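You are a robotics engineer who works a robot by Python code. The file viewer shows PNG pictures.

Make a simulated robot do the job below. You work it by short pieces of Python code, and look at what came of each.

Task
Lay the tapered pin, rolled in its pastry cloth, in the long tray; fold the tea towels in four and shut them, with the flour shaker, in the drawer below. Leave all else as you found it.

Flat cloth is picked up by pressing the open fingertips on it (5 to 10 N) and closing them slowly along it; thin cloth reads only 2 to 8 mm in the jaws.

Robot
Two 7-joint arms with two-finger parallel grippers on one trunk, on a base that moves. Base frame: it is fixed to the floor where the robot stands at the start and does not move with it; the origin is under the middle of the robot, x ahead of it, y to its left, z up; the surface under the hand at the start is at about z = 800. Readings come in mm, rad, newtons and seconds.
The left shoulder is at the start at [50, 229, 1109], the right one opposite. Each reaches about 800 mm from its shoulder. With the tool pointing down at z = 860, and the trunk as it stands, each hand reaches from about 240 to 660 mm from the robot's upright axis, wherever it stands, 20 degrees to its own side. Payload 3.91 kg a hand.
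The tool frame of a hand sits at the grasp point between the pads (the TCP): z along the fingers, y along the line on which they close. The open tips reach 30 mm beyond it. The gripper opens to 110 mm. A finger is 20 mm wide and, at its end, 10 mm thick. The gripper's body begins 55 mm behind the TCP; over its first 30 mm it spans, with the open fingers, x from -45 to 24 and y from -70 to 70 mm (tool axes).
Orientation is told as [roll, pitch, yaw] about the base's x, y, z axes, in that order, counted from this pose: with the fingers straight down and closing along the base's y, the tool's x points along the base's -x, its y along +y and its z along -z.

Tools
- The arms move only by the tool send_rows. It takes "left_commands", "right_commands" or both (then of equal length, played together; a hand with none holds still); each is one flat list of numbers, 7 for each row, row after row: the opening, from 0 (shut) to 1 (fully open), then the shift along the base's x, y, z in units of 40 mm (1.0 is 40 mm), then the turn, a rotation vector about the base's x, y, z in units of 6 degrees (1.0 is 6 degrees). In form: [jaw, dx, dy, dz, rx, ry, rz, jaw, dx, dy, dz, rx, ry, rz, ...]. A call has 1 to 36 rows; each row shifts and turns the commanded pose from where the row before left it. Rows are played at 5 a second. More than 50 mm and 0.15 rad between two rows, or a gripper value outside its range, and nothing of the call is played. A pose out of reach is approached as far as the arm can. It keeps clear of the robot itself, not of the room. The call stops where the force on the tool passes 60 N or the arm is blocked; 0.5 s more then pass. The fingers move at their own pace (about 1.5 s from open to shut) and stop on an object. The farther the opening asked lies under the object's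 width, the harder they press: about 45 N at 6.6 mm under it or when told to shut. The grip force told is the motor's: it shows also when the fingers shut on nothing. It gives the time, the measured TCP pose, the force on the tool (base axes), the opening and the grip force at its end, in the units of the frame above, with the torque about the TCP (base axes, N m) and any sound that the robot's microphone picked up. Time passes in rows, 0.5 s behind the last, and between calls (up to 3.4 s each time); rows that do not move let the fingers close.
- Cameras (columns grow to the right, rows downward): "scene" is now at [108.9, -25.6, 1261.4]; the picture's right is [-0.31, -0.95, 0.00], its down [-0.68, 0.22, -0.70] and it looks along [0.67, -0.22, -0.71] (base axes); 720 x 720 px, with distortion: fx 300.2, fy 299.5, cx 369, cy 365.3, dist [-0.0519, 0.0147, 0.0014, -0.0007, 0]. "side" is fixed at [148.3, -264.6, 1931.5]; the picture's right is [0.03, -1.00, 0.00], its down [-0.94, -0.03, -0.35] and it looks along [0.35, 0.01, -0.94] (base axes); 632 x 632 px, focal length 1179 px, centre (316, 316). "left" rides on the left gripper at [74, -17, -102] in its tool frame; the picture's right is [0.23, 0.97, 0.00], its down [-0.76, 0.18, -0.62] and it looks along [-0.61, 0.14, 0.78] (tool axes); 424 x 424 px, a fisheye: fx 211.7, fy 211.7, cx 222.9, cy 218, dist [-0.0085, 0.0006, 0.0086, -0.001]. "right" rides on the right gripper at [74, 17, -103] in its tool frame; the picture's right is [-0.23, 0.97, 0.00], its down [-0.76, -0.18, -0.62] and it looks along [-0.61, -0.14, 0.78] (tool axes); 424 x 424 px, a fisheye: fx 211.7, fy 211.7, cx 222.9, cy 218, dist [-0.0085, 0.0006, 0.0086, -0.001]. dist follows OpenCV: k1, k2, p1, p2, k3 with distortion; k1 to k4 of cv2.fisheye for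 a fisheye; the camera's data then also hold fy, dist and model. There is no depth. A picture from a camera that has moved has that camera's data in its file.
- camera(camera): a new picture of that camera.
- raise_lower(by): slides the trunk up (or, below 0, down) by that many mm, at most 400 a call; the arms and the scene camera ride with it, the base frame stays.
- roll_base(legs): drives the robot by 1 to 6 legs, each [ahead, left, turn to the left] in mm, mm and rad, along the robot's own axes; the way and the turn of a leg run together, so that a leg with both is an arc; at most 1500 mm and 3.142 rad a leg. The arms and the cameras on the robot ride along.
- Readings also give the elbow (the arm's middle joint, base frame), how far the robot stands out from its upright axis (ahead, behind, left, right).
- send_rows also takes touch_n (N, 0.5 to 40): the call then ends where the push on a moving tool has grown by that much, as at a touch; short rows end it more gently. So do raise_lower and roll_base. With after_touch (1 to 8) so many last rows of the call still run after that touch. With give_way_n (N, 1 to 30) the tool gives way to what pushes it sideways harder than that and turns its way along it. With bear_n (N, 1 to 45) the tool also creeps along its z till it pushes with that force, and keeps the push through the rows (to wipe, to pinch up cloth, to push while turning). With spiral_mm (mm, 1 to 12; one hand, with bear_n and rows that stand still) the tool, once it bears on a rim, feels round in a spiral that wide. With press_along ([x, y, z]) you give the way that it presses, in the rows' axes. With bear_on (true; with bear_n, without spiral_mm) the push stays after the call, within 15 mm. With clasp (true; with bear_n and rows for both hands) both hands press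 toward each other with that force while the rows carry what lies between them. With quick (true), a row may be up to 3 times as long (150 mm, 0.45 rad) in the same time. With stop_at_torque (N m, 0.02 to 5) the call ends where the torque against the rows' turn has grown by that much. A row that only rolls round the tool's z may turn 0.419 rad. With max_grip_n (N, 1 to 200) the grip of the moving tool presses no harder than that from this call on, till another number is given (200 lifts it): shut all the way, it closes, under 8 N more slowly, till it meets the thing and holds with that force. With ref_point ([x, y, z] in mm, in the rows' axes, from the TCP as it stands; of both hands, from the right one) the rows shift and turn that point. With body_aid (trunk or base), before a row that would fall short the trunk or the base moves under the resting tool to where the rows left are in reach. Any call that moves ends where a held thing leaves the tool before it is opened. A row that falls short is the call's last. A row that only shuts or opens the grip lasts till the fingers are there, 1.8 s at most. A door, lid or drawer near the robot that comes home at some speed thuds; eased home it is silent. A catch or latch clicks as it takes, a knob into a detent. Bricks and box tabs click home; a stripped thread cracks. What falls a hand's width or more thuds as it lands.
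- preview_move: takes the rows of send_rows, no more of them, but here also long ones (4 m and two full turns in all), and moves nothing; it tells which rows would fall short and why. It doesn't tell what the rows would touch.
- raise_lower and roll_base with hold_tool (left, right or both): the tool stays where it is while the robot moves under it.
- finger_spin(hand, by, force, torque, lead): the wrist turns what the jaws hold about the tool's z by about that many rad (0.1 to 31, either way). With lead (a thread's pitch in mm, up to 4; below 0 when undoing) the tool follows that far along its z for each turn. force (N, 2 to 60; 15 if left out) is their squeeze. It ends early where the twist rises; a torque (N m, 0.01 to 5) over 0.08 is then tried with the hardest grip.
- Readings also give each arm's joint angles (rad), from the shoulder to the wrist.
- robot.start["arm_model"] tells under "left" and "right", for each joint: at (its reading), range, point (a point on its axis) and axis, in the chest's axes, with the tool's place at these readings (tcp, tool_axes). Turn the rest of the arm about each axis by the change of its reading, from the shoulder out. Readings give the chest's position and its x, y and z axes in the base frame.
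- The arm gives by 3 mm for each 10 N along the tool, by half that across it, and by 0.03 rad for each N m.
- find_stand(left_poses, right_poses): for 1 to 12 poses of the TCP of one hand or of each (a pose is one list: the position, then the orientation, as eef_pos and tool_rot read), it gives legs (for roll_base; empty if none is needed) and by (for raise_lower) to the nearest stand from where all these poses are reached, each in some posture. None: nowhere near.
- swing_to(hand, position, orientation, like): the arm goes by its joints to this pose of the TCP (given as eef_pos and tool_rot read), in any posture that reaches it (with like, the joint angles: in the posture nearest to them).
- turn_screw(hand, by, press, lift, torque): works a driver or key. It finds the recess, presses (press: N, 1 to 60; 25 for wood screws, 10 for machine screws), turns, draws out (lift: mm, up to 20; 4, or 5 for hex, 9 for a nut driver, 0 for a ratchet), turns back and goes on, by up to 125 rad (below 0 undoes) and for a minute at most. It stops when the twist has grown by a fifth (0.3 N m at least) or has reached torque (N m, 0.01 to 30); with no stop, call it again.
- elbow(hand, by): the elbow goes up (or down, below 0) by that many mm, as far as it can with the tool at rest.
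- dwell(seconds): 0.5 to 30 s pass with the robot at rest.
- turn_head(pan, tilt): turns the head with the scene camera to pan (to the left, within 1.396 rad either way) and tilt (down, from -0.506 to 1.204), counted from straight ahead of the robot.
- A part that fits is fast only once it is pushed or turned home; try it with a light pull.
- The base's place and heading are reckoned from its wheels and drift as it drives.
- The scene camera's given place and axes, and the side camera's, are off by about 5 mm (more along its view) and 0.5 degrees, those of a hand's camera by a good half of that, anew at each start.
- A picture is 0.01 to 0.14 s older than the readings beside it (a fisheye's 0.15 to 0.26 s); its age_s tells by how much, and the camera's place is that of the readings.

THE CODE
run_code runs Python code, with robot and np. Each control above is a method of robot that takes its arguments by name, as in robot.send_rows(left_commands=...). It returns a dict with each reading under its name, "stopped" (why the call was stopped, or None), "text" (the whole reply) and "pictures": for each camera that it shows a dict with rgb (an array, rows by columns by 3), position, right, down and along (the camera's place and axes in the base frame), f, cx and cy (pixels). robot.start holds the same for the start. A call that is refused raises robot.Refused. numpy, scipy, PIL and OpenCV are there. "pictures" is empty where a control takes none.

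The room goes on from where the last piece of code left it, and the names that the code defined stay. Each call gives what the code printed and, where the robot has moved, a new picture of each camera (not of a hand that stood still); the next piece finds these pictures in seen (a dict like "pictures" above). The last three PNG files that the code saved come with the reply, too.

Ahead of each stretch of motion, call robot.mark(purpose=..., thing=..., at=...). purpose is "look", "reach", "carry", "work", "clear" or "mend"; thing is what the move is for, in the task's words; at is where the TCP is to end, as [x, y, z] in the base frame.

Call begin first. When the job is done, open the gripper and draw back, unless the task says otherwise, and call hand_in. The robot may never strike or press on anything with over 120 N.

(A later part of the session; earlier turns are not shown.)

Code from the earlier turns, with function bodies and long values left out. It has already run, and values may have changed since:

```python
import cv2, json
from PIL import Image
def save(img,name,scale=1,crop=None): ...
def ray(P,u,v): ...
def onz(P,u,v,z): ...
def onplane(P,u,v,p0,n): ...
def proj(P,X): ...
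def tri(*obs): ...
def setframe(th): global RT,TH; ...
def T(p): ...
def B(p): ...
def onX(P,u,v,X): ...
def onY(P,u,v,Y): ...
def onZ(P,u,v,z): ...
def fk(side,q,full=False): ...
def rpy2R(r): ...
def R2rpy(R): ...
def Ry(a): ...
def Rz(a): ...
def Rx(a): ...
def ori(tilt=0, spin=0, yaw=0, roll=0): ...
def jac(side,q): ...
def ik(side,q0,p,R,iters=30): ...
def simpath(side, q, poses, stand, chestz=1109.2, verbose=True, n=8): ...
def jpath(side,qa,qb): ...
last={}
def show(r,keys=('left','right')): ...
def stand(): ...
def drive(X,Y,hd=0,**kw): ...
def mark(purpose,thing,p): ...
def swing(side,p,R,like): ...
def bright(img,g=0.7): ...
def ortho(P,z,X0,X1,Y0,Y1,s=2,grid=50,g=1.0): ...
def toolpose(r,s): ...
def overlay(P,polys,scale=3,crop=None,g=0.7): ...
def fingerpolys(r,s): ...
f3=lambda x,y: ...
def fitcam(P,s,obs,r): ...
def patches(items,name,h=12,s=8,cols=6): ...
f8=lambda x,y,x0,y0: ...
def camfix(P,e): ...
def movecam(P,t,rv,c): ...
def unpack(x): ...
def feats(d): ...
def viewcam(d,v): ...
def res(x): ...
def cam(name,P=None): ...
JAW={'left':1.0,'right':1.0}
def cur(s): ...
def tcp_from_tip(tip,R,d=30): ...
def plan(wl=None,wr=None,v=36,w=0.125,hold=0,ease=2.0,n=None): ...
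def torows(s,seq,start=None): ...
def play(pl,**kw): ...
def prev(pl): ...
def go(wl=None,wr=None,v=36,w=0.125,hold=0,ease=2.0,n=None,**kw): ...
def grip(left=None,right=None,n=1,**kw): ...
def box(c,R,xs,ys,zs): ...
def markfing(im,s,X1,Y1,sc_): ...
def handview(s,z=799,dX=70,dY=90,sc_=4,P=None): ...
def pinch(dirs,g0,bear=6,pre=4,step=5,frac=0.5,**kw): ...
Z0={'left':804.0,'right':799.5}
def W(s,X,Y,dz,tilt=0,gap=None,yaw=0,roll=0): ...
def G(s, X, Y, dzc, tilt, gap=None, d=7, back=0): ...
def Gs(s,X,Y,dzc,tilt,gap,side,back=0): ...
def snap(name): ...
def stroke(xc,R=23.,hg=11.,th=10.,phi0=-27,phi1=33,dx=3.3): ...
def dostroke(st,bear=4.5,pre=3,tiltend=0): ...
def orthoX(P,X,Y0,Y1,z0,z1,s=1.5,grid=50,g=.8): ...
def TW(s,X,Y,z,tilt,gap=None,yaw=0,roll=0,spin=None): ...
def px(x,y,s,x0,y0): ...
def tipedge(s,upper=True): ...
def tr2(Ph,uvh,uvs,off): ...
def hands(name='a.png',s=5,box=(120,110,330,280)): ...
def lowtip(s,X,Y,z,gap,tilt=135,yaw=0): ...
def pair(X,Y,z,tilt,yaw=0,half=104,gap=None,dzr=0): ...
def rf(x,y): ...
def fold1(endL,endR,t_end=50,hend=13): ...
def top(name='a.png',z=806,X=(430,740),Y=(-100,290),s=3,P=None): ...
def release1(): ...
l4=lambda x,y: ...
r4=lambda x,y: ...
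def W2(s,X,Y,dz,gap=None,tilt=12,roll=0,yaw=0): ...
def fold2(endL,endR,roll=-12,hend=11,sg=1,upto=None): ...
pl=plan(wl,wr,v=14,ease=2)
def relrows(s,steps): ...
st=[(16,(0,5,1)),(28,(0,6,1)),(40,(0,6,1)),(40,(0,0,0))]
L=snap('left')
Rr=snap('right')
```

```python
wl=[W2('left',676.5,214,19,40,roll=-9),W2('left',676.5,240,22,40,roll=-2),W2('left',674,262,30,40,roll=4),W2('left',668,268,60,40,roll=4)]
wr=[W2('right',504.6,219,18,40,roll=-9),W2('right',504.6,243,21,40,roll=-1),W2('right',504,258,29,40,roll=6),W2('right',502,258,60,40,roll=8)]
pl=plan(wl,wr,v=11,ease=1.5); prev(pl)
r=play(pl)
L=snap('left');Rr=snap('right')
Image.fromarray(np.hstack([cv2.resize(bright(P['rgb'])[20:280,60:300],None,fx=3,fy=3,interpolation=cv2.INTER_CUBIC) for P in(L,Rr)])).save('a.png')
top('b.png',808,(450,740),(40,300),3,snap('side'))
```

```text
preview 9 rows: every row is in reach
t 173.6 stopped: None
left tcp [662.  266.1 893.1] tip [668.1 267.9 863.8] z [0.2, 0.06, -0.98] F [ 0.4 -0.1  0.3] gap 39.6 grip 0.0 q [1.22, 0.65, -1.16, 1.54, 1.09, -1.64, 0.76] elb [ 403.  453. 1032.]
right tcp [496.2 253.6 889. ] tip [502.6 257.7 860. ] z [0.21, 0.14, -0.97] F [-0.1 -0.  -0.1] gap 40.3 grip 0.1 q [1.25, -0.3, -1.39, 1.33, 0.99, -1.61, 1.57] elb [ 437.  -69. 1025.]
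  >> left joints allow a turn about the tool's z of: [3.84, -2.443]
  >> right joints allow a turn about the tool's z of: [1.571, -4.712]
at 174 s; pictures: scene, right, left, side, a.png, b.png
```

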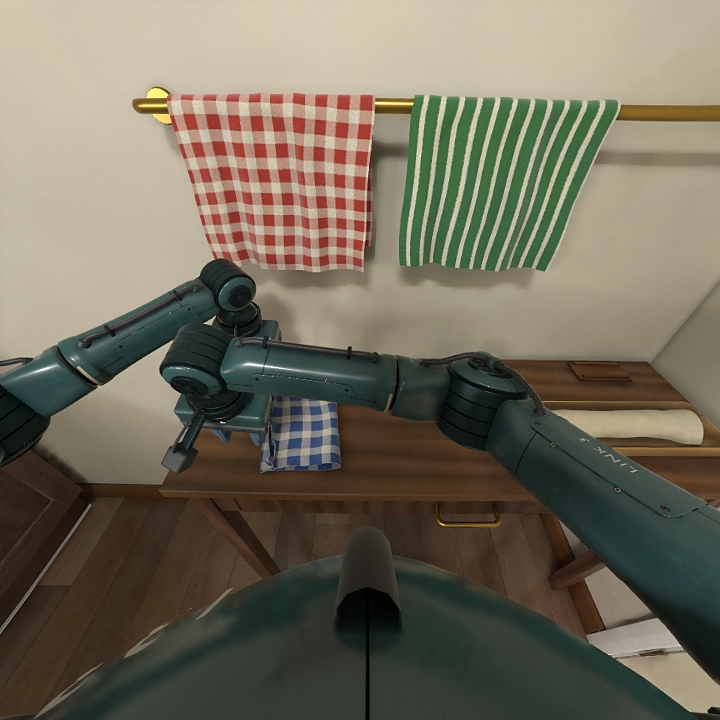

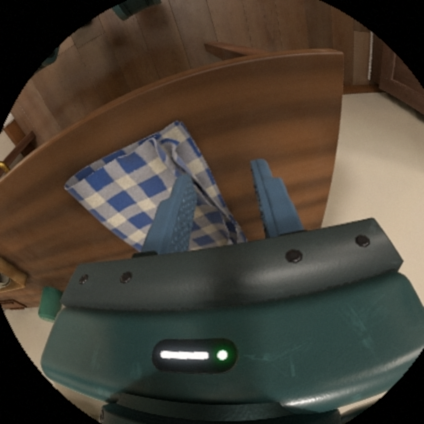

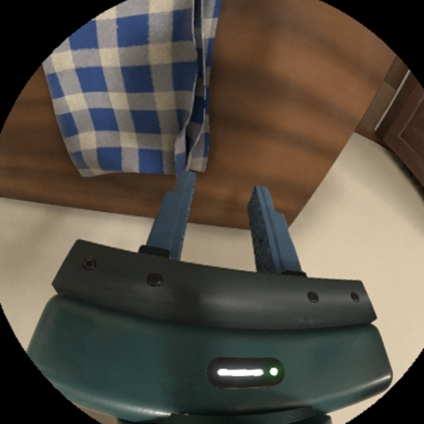

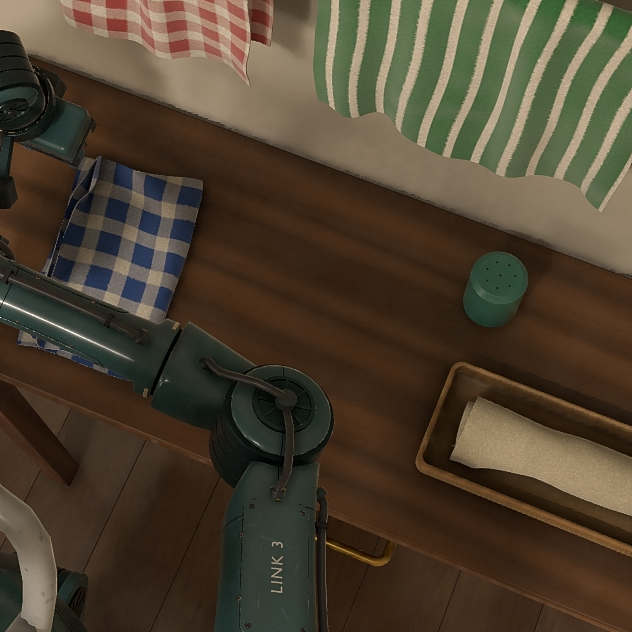

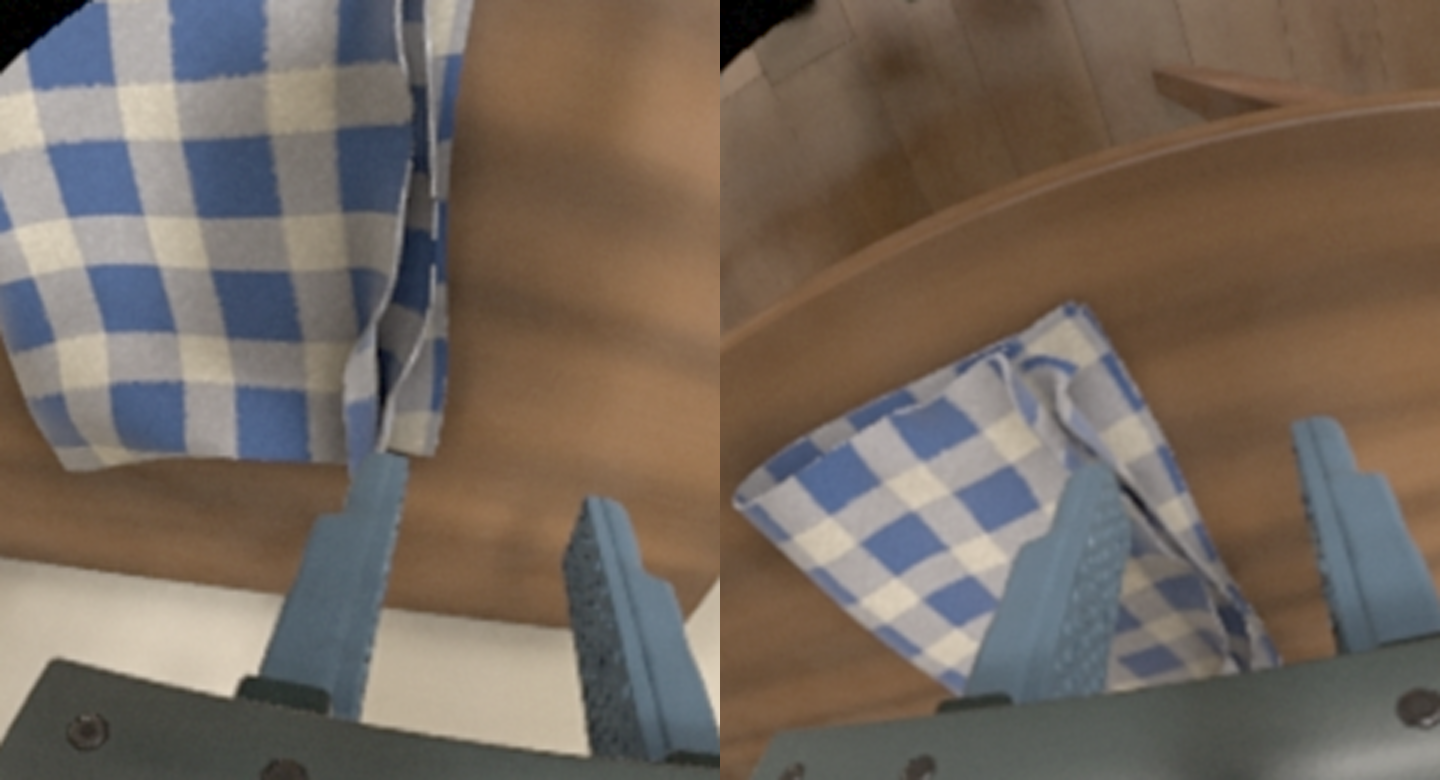

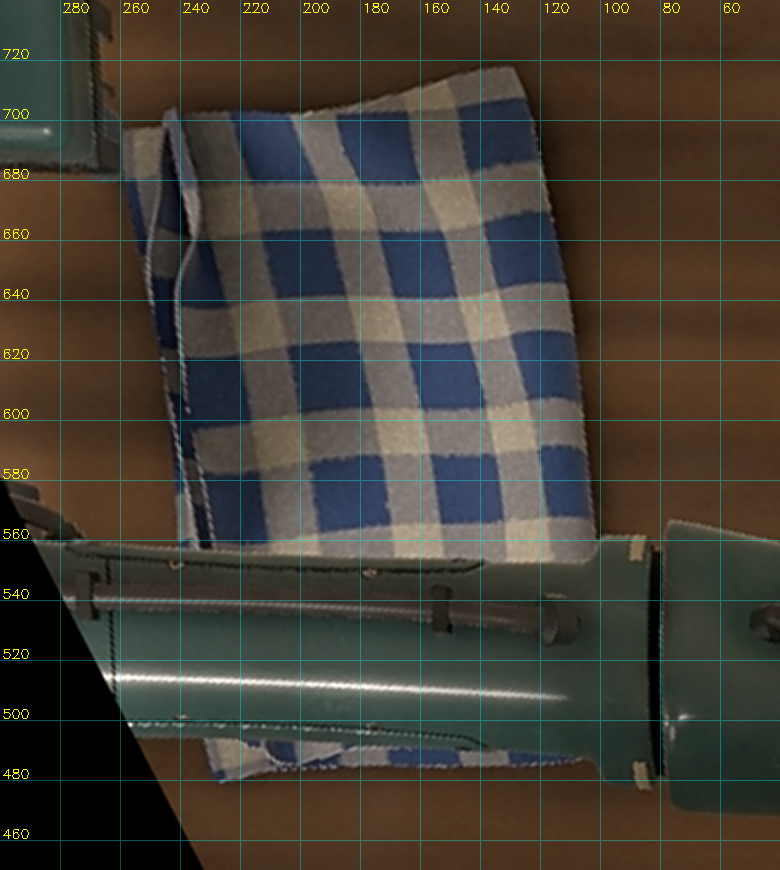

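```python
def zoom(P,box,s,name):
    x0,y0,x1,y1=box; Image.fromarray(cv2.resize(bright(P['rgb'])[y0:y1,x0:x1],None,fx=s,fy=s,interpolation=cv2.INTER_CUBIC)).save(name)
zoom(cam('right'),(120,100,270,260),7,'a.png')
zoom(cam('left'),(130,0,260,200),6,'b.png')
zoom(cam('scene'),(240,380,360,490),9,'c.png')
```

```text
at 174 s; pictures: a.png, b.png, c.png
```

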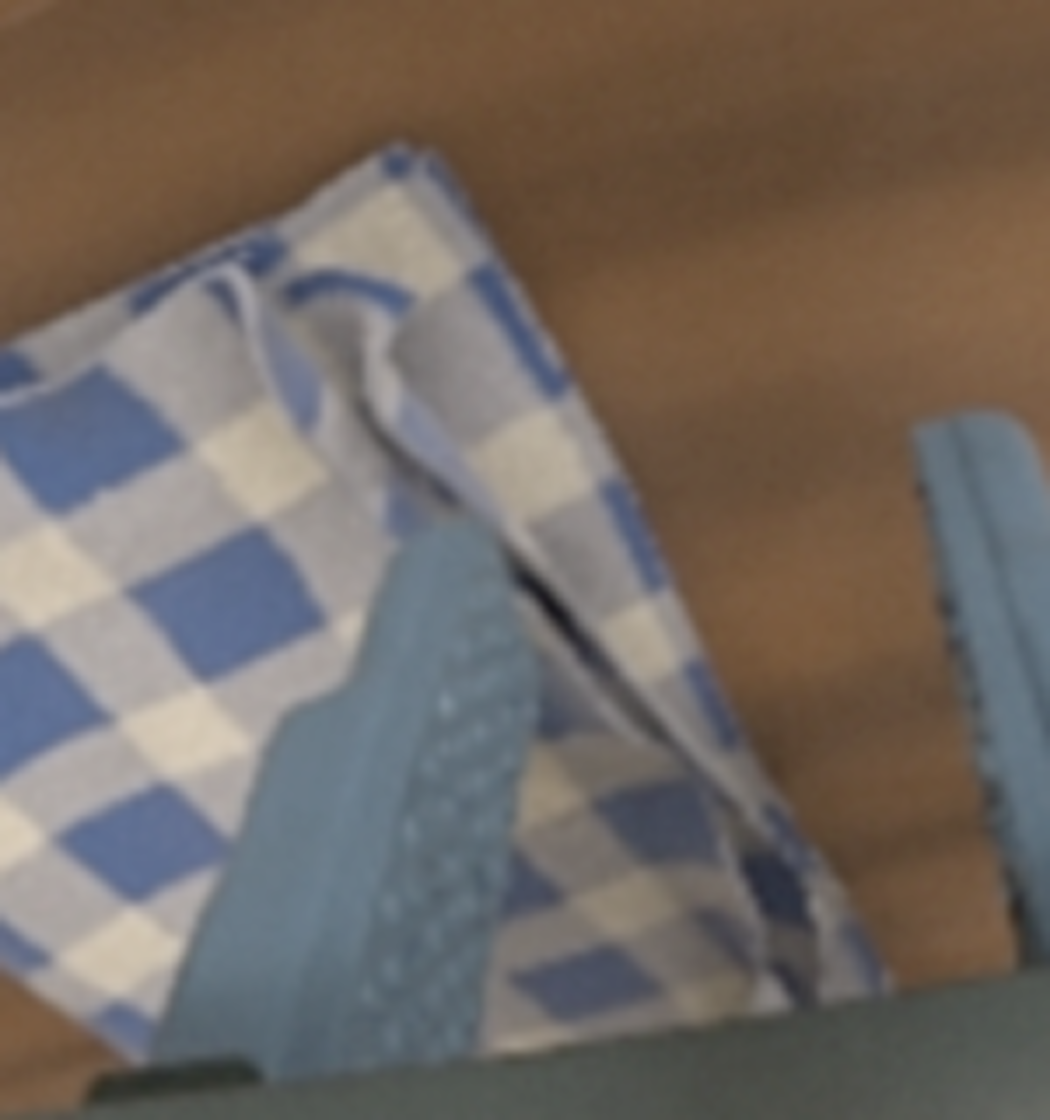

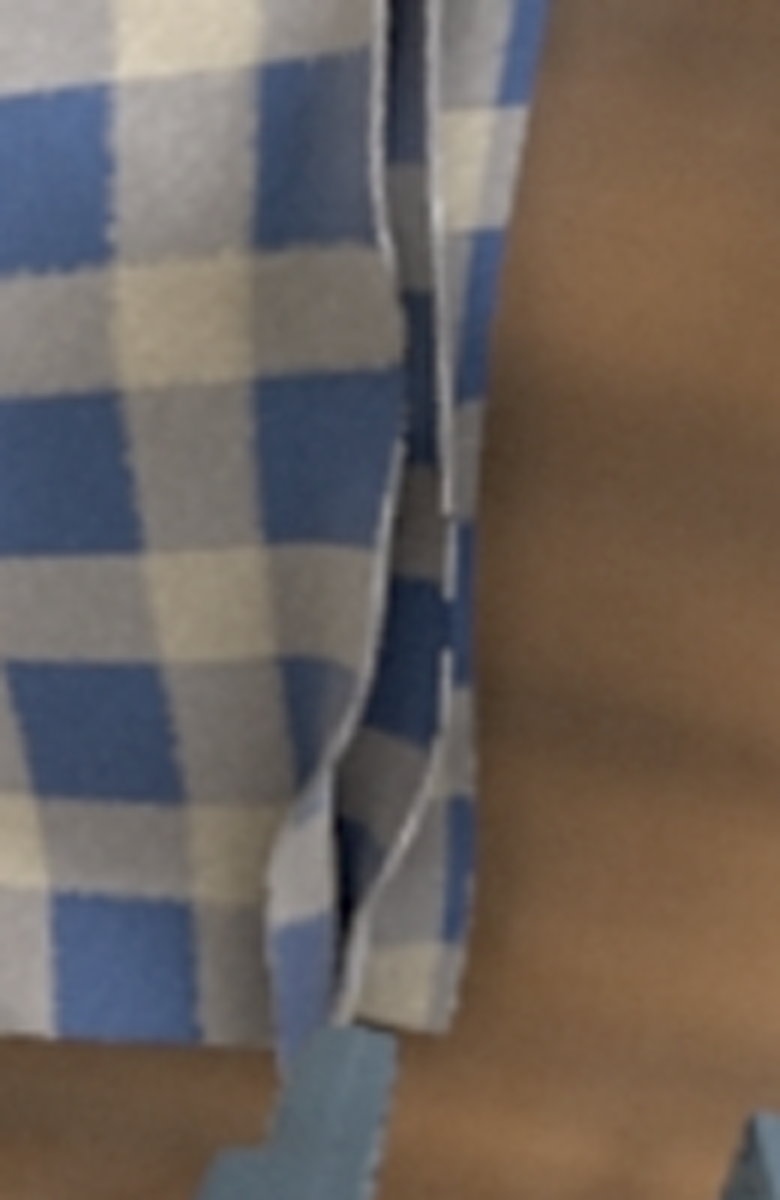

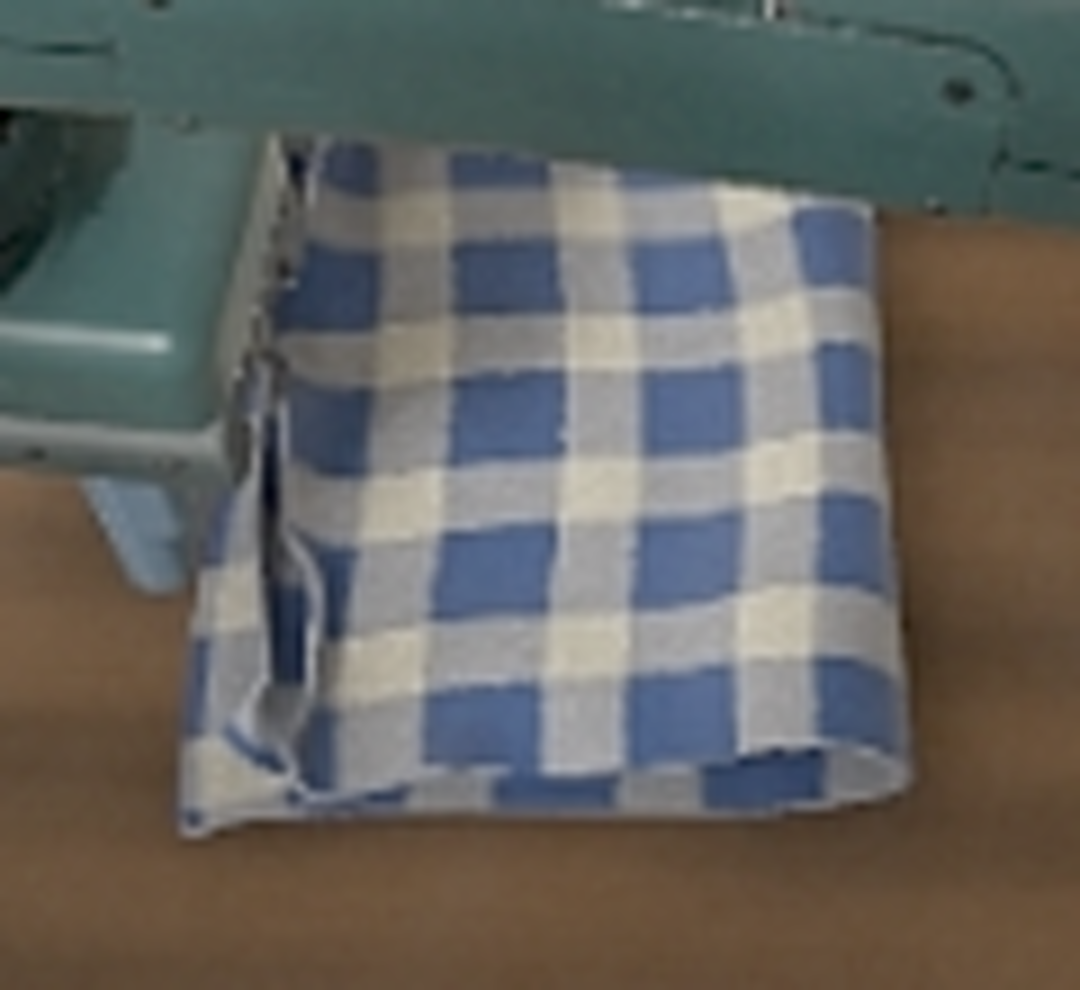

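```python
Sc=cam('scene'); Rr=cam('right'); L=cam('left'); Sd=cam('side')
for nm,uv in(('upper edge',px(320,620,9,240,380)),('lower edge',px(265,620,9,240,380)),('low corner',px(228,728,9,240,380)),('bottom corner',px(182,830,9,240,380))):
    print(nm,[onZ(Sc,uv,z).round() for z in(806,816,826)])
for nm,uv in(('upper edge',px(320,420,7,120,100)),('upper corner',px(235,272,7,120,100)),('lower edge',px(375,390,7,120,100)),('low corner',px(410,300,7,120,100)),('bottom corner',px(402,145,7,120,100))):
    print('R',nm,[onZ(Rr,uv,z).round() for z in(802,812,822)])
for nm,uv in(('upper edge',px(272,880,6,130,0)),('lower edge',px(385,880,6,130,0)),('mid up',px(402,400,6,130,0)),('mid low',px(445,400,6,130,0)),('bottom corner',px(450,1030,6,130,0))):
    print('L',nm,[onZ(L,uv,z).round() for z in(806,816,826)])
print(Sd['position'] if 'position' in Sd else Sd.keys())
```

```text
Traceback (most recent call last):
  File "code95", line 3, in <module>
    print(nm,[onZ(Sc,uv,z).round() for z in(806,816,826)])
              ~~~^^^^^^^^^
TypeError: onZ() missing 1 required positional argument: 'z'
at 174 s; pictures: none, as the robot has not moved
```

```python
for nm,uv in(('upper edge',px(320,620,9,240,380)),('lower edge',px(265,620,9,240,380)),('low corner',px(228,728,9,240,380)),('bottom corner',px(182,830,9,240,380))):
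    print(nm,[onZ(Sc,*uv,z).round() for z in(806,816,826)])
for nm,uv in(('upper edge',px(320,420,7,120,100)),('upper corner',px(235,272,7,120,100)),('lower edge',px(375,390,7,120,100)),('low corner',px(410,300,7,120,100)),('bottom corner',px(402,145,7,120,100))):
    print('R',nm,[onZ(Rr,*uv,z).round() for z in(802,812,822)])
for nm,uv in(('upper edge',px(272,880,6,130,0)),('lower edge',px(385,880,6,130,0)),('mid up',px(402,400,6,130,0)),('mid low',px(445,400,6,130,0)),('bottom corner',px(450,1030,6,130,0))):
    print('L',nm,[onZ(L,*uv,z).round() for z in(806,816,826)])
```

```text
upper edge [array([524., 214., 806.]), array([517., 210., 816.]), array([511., 207., 826.])]
lower edge [array([524., 225., 806.]), array([517., 221., 816.]), array([511., 217., 826.])]
low corner [array([499., 226., 806.]), array([493., 222., 816.]), array([488., 218., 826.])]
bottom corner [array([478., 229., 806.]), array([472., 225., 816.]), array([467., 221., 826.])]
R upper edge [array([506., 212., 802.]), array([501., 214., 812.]), array([495., 217., 822.])]
R upper corner [array([481., 210., 802.]), array([477., 213., 812.]), array([473., 216., 822.])]
R lower edge [array([505., 220., 802.]), array([499., 223., 812.]), array([494., 225., 822.])]
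R low corner [array([494., 229., 802.]), array([489., 231., 812.]), array([484., 233., 822.])]
R bottom corner [array([473., 236., 802.]), array([469., 237., 812.]), array([465., 239., 822.])]
L upper edge [array([675., 226., 806.]), array([669., 227., 816.]), array([663., 228., 826.])]
L lower edge [array([672., 243., 806.]), array([666., 243., 816.]), array([660., 243., 826.])]
L mid up [array([599., 234., 806.]), array([597., 234., 816.]), array([595., 235., 826.])]
L mid low [array([598., 239., 806.]), array([596., 239., 816.]), array([595., 240., 826.])]
L bottom corner [array([699., 258., 806.]), array([692., 257., 816.]), array([684., 256., 826.])]
at 174 s; pictures: none, as the robot has not moved
```

```python
mark('work','smooth the blue towel edge flat',[670,263,838])
wl=[W2('left',674,240,36,40,roll=4),W2('left',676,238,24,40,roll=4),W2('left',677,250,15,40,roll=4),W2('left',677,261,10,40,roll=4)]
wr=[W2('right',503,229,36,40,roll=6),W2('right',503,226,24,40,roll=5),W2('right',503,238,15,40,roll=5),W2('right',503,249,10,40,roll=5)]
r=go(wl,wr,v=10,ease=1.2)
st=[(40,(0,2,-2)),(40,(0,1,-2)),(40,(0,0,0)),(40,(0,0,0)),(40,(0,0,0)),(40,(0,0,0))]
r=show(robot.send_rows(left_commands=relrows('left',st),right_commands=relrows('right',st),bear_n=5))
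L=snap('left');Rr=snap('right')
Image.fromarray(np.hstack([cv2.resize(bright(P['rgb'])[20:280,60:300],None,fx=3,fy=3,interpolation=cv2.INTER_CUBIC) for P in(L,Rr)])).save('a.png')
top('b.png',808,(450,740),(40,300),3,snap('side'))
```

```text
t 175.8 stopped: None
left tcp [670.9 258.8 843.4] tip [677.2 260.9 814.1] z [0.21, 0.07, -0.98] F [ 0.3 -0.6  0.6] gap 39.6 grip 0.1 q [1.15, 0.61, -1.19, 1.47, 1.02, -1.55, 0.76] elb [ 403.  441. 1011.]
right tcp [496.8 246.4 838.5] tip [503.  249.1 809.3] z [0.21, 0.09, -0.97] F [-0.4 -0.5  0.4] gap 40.3 grip 0.0 q [1.19, -0.29, -1.48, 1.28, 0.96, -1.56, 1.54] elb [ 431.  -70. 1007.]
  >> left joints allow a turn about the tool's z of: [3.84, -2.443]
  >> right joints allow a turn about the tool's z of: [1.571, -4.538]
t 177.5 stopped: None
left tcp [670.6 261.5 841.3] tip [677.  263.5 812.1] z [0.21, 0.07, -0.97] F [ 1.  -1.1  3.9] gap 39.6 grip 0.9 q [1.14, 0.62, -1.19, 1.47, 1.02, -1.54, 0.75] elb [ 401.  444. 1010.]
right tcp [496.4 249.  836.3] tip [502.6 251.6 807.1] z [0.21, 0.09, -0.97] F [ 0.7 -1.   4.7] gap 40.3 grip 0.2 q [1.19, -0.3, -1.48, 1.26, 0.95, -1.55, 1.54] elb [ 430.  -66. 1006.]
  >> left joints allow a turn about the tool's z of: [3.84, -2.443]
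  >> right joints allow a turn about the tool's z of: [1.571, -4.712]
at 178 s; pictures: scene, right, left, side, a.png, b.png
```

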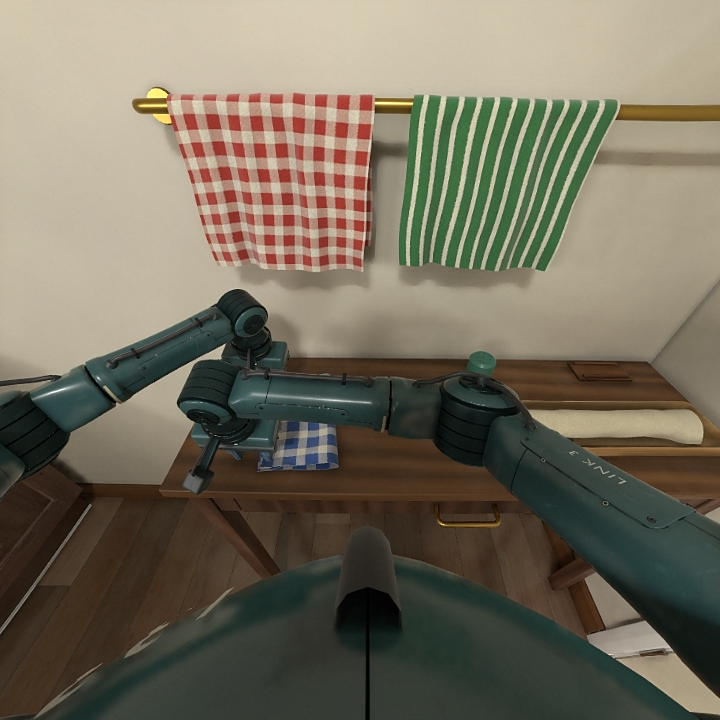

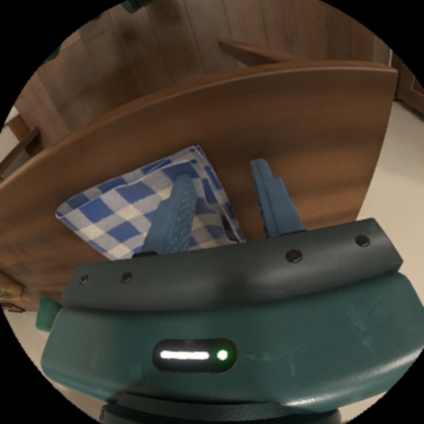

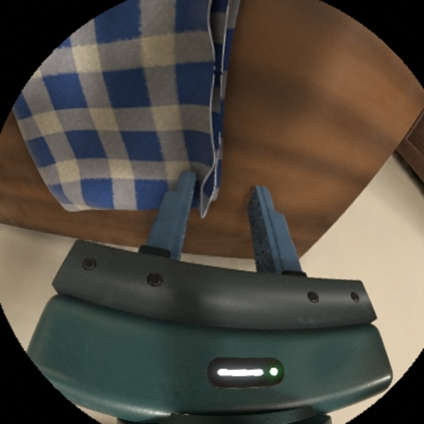

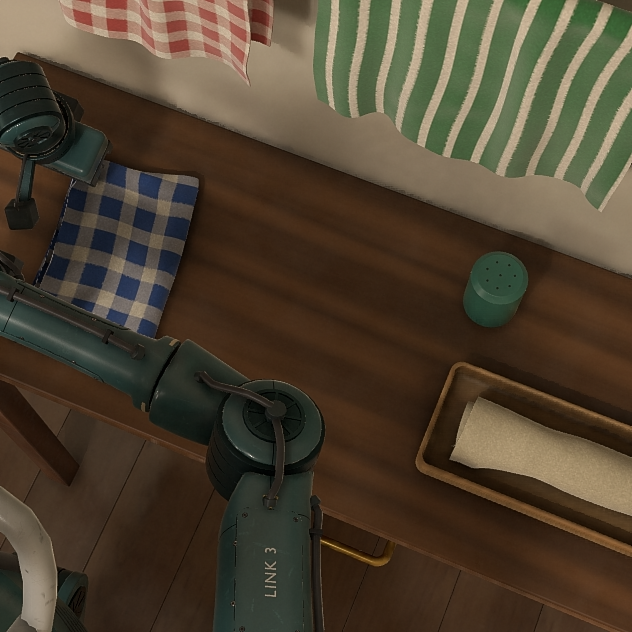

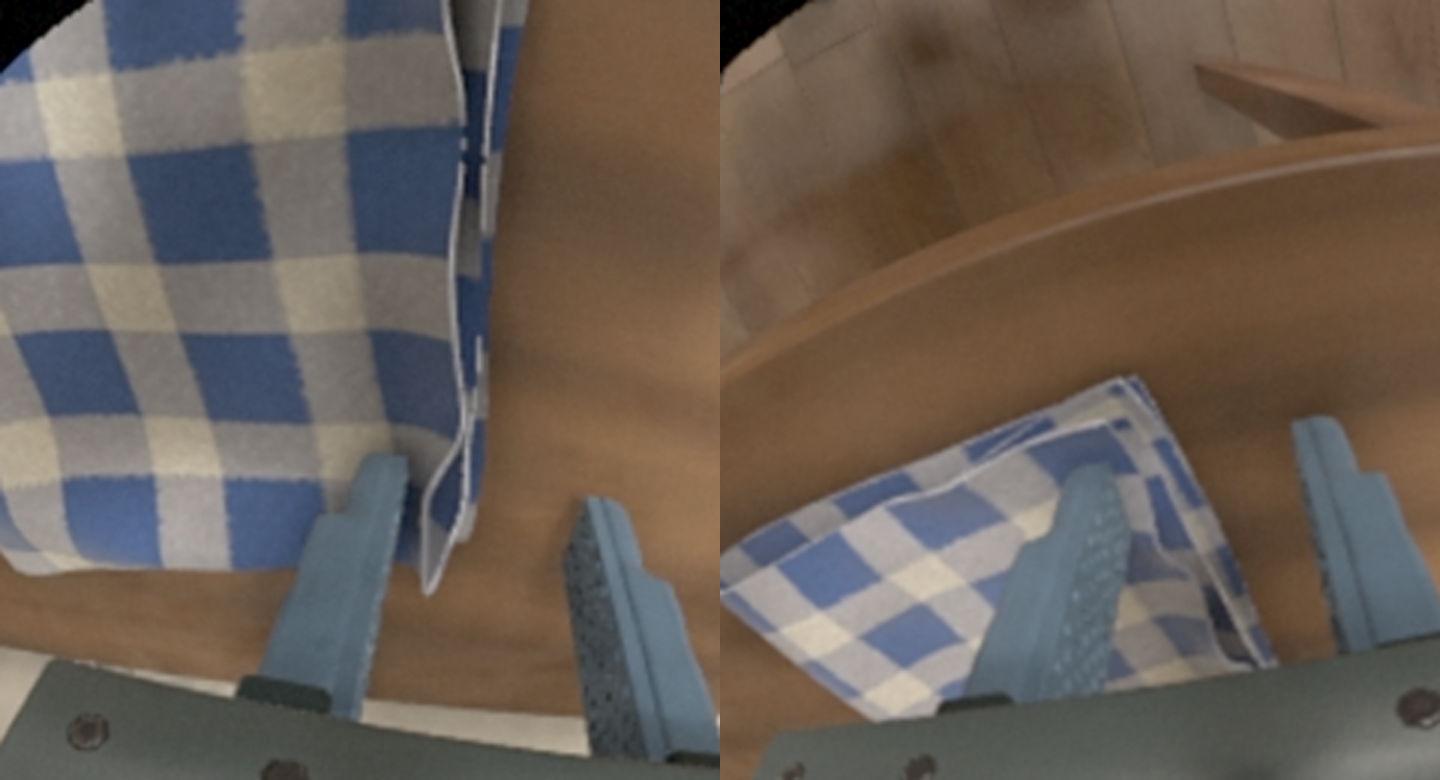

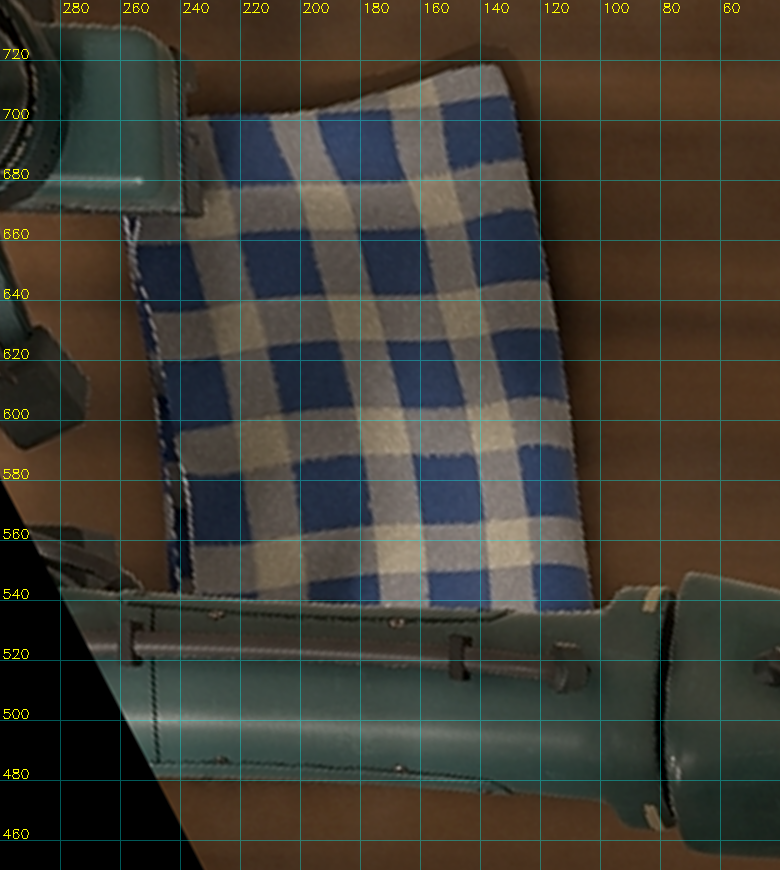

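```python
st=[(40,(1,2,4)),(40,(2,6,1)),(40,(1,5,-2))]
r=show(robot.send_rows(left_commands=relrows('left',st)),('left',))
st=[(40,(0,0,-2)),(40,(0,0,0)),(40,(0,0,0)),(40,(0,0,0))]
r=show(robot.send_rows(left_commands=relrows('left',st),bear_n=5))
L=snap('left');Rr=snap('right')
Image.fromarray(np.hstack([cv2.resize(bright(P['rgb'])[20:280,60:300],None,fx=3,fy=3,interpolation=cv2.INTER_CUBIC) for P in(L,Rr)])).save('a.png')
# handle measurement
Sd=snap('side'); Sc=snap('scene')
zoom(Sd,(260,480,420,590),7,'b.png'); zoom(Sc,(420,485,520,545),11,'c.png')
```

```text
t 178.6 stopped: None
left tcp [674.4 274.3 842.4] tip [680.7 276.4 813.1] z [0.21, 0.07, -0.98] F [-0.2 -0.4  1.2] gap 39.6 grip 0.6 q [1.15, 0.63, -1.19, 1.45, 1.02, -1.53, 0.72] elb [ 400.  448. 1012.]
  >> left joints allow a turn about the tool's z of: [3.84, -2.443]
t 179.5 stopped: None
left tcp [674.4 274.4 841.4] tip [680.8 276.4 812.2] z [0.21, 0.07, -0.97] F [-0.5 -1.   4.7] gap 39.6 grip 0.3 q [1.14, 0.63, -1.18, 1.45, 1.02, -1.53, 0.72] elb [ 398.  448. 1011.]
right tcp [496.4 249.  836.3] tip [502.6 251.6 807.1] z [0.21, 0.09, -0.97] F [ 0.8 -0.7  4.6] gap 40.3 grip 0.2 q [1.19, -0.3, -1.48, 1.26, 0.95, -1.55, 1.54] elb [ 430.  -66. 1006.]
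  >> left joints allow a turn about the tool's z of: [3.84, -2.443]
at 180 s; pictures: scene, left, side, a.png, b.png, c.png
```

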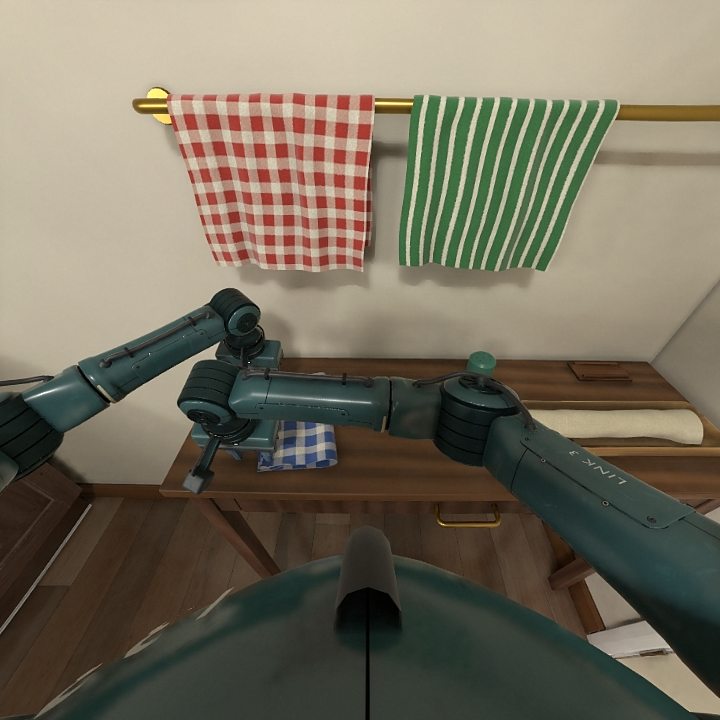

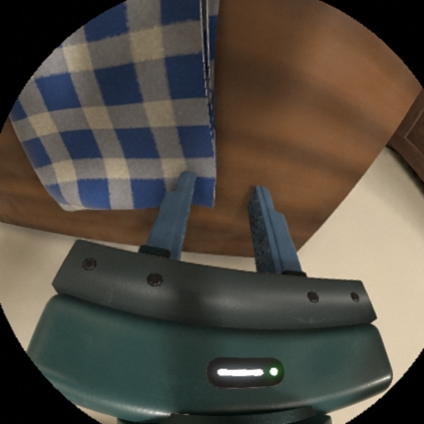

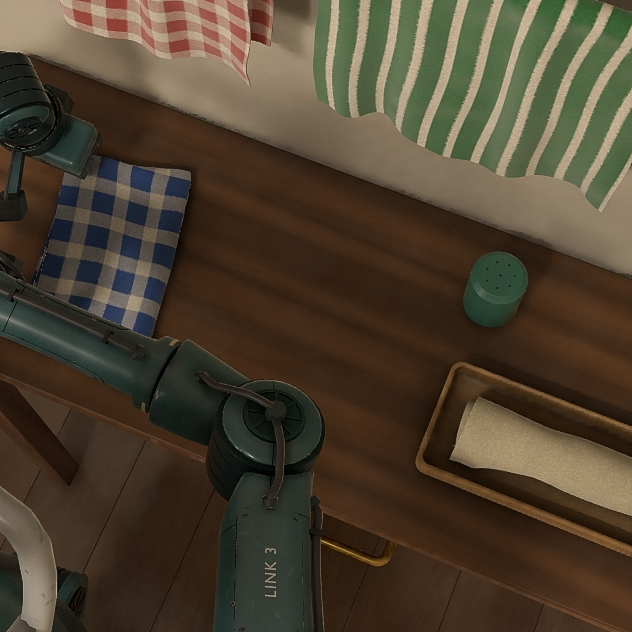

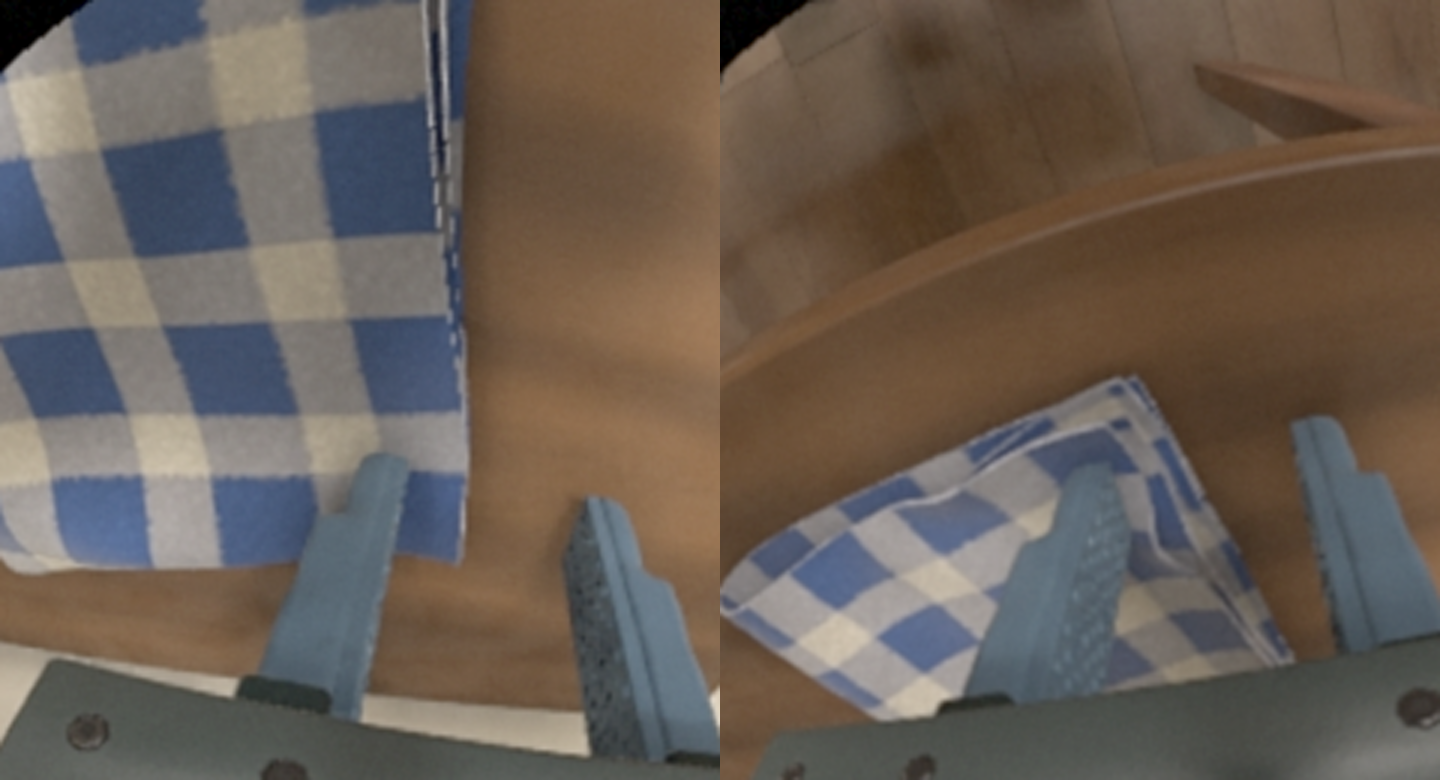

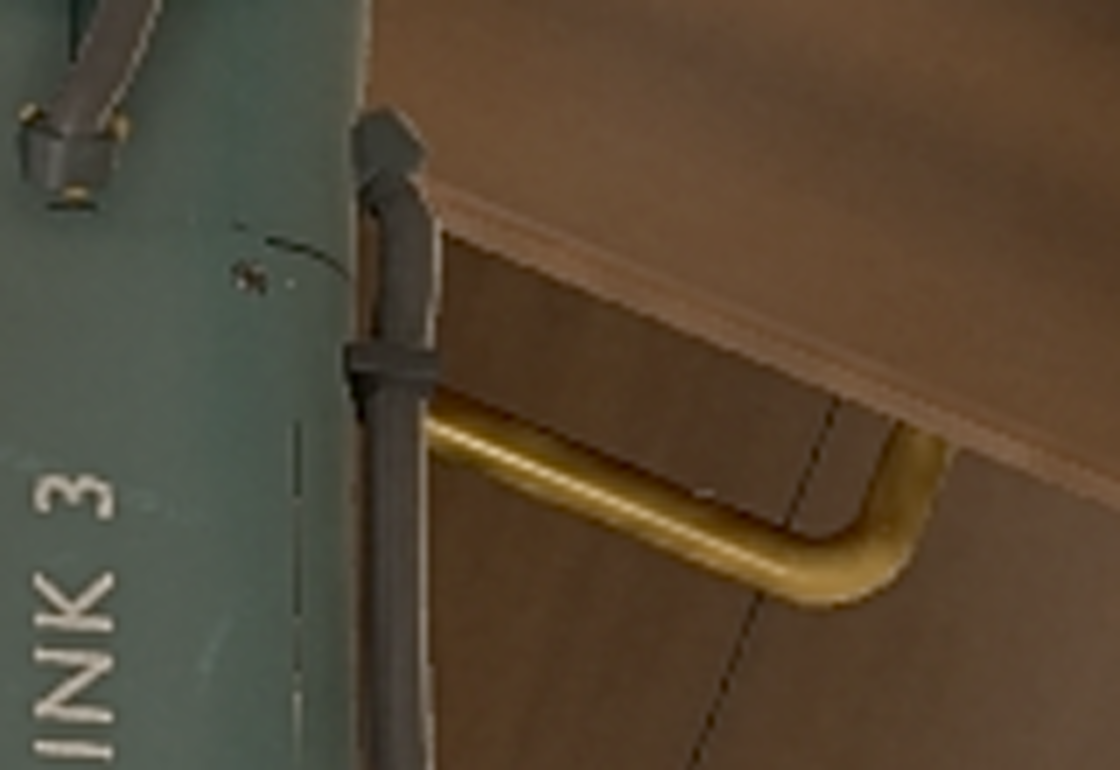

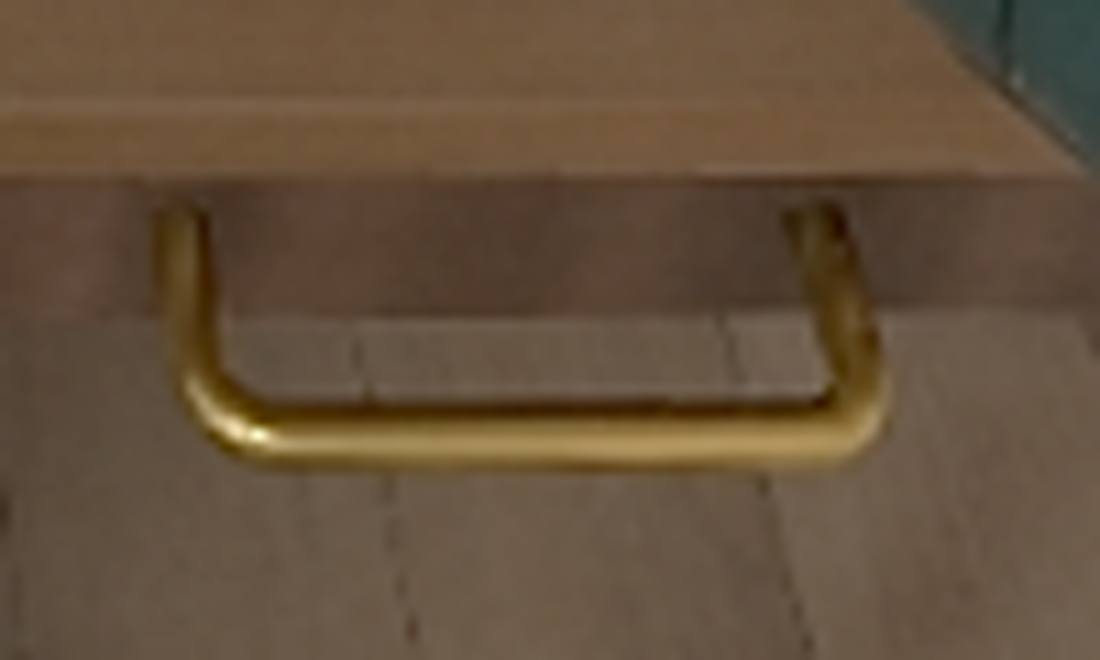

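```python
for z in(690,700,710,720,730,740):
    a=[onZ(Sd,*px(x,y,7,260,480),z).round(1) for x,y in((430,425),(620,505),(790,570),(915,455))]
    b=[onZ(Sc,*px(x,y,11,420,485),z).round(1) for x,y in((300,437),(550,436),(820,432),(850,350),(190,340),(815,215),(180,215))]
    print(z,'side',[x[:2].tolist() for x in a],'\n   scene',[x[:2].tolist() for x in b])
print('table edge side',onZ(Sd,*px(700,290,7,260,480),802),onZ(Sd,*px(700,342,7,260,480),777),'scene',onZ(Sc,*px(500,100,11,420,485),802),onZ(Sc,*px(500,178,11,420,485),777))
for X in(460,470,480,490): print(X,onX(Sc,*px(500,315,11,420,485),X),onX(Sc,*px(500,178,11,420,485),X))
print(stand(),last['stands out'],last['chest position'],last['trunk travel left (down, up)'])
```

```text
690 side [[430.5, -123.8], [430.1, -154.6], [430.7, -181.7], [453.7, -192.9]] 
   scene [[436.7, -102.1], [436.5, -144.8], [436.6, -191.3], [450.2, -200.6], [452.9, -85.9], [473.8, -201.5], [474.7, -87.6]]
700 side [[428.9, -124.4], [428.5, -155.0], [429.1, -181.8], [451.9, -192.9]] 
   scene [[433.0, -99.6], [432.8, -141.6], [432.9, -187.3], [446.3, -196.5], [449.0, -83.7], [469.4, -197.3], [470.4, -85.3]]
710 side [[427.3, -125.0], [426.9, -155.3], [427.5, -181.9], [450.1, -193.0]] 
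   scene [[429.3, -97.1], [429.1, -138.3], [429.2, -183.3], [442.3, -192.3], [445.0, -81.5], [465.1, -193.1], [466.0, -83.1]]
720 side [[425.7, -125.6], [425.3, -155.6], [425.9, -182.0], [448.3, -193.0]] 
   scene [[425.6, -94.6], [425.4, -135.1], [425.5, -179.3], [438.4, -188.1], [441.0, -79.3], [460.8, -188.9], [461.7, -80.8]]
730 side [[424.1, -126.2], [423.7, -156.0], [424.3, -182.2], [446.5, -193.0]] 
   scene [[421.9, -92.1], [421.7, -131.9], [421.9, -175.2], [434.5, -183.9], [437.0, -77.0], [456.5, -184.7], [457.3, -78.6]]
740 side [[422.5, -126.7], [422.1, -156.3], [422.7, -182.3], [444.7, -193.0]] 
   scene [[418.2, -89.6], [418.0, -128.7], [418.2, -171.2], [430.6, -179.7], [433.1, -74.8], [452.1, -180.5], [453.0, -76.3]]
table edge side [ 443.6 -157.8  802. ] [ 441.5 -159.6  777. ] scene [ 442.8 -112.5  802. ] [ 442.3 -118.   777. ]
460 [ 460.  -143.3  682.1] [ 460.  -131.   737.1]
470 [ 470.  -151.1  657.4] [ 470.  -138.3  714.7]
480 [ 480.  -159.   632.6] [ 480.  -145.6  692.2]
490 [ 490.  -166.8  607.9] [ 490.  -152.9  669.8]
(np.float64(109.48600210133314), np.float64(48.17691712705241), np.float64(0.18918139090810587)) [600.0, 300.0, 470.0, 300.0] [119.7, 8.0, 1113.0] [-333.0, 170.0]
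at 180 s; pictures: none, as the robot has not moved
```

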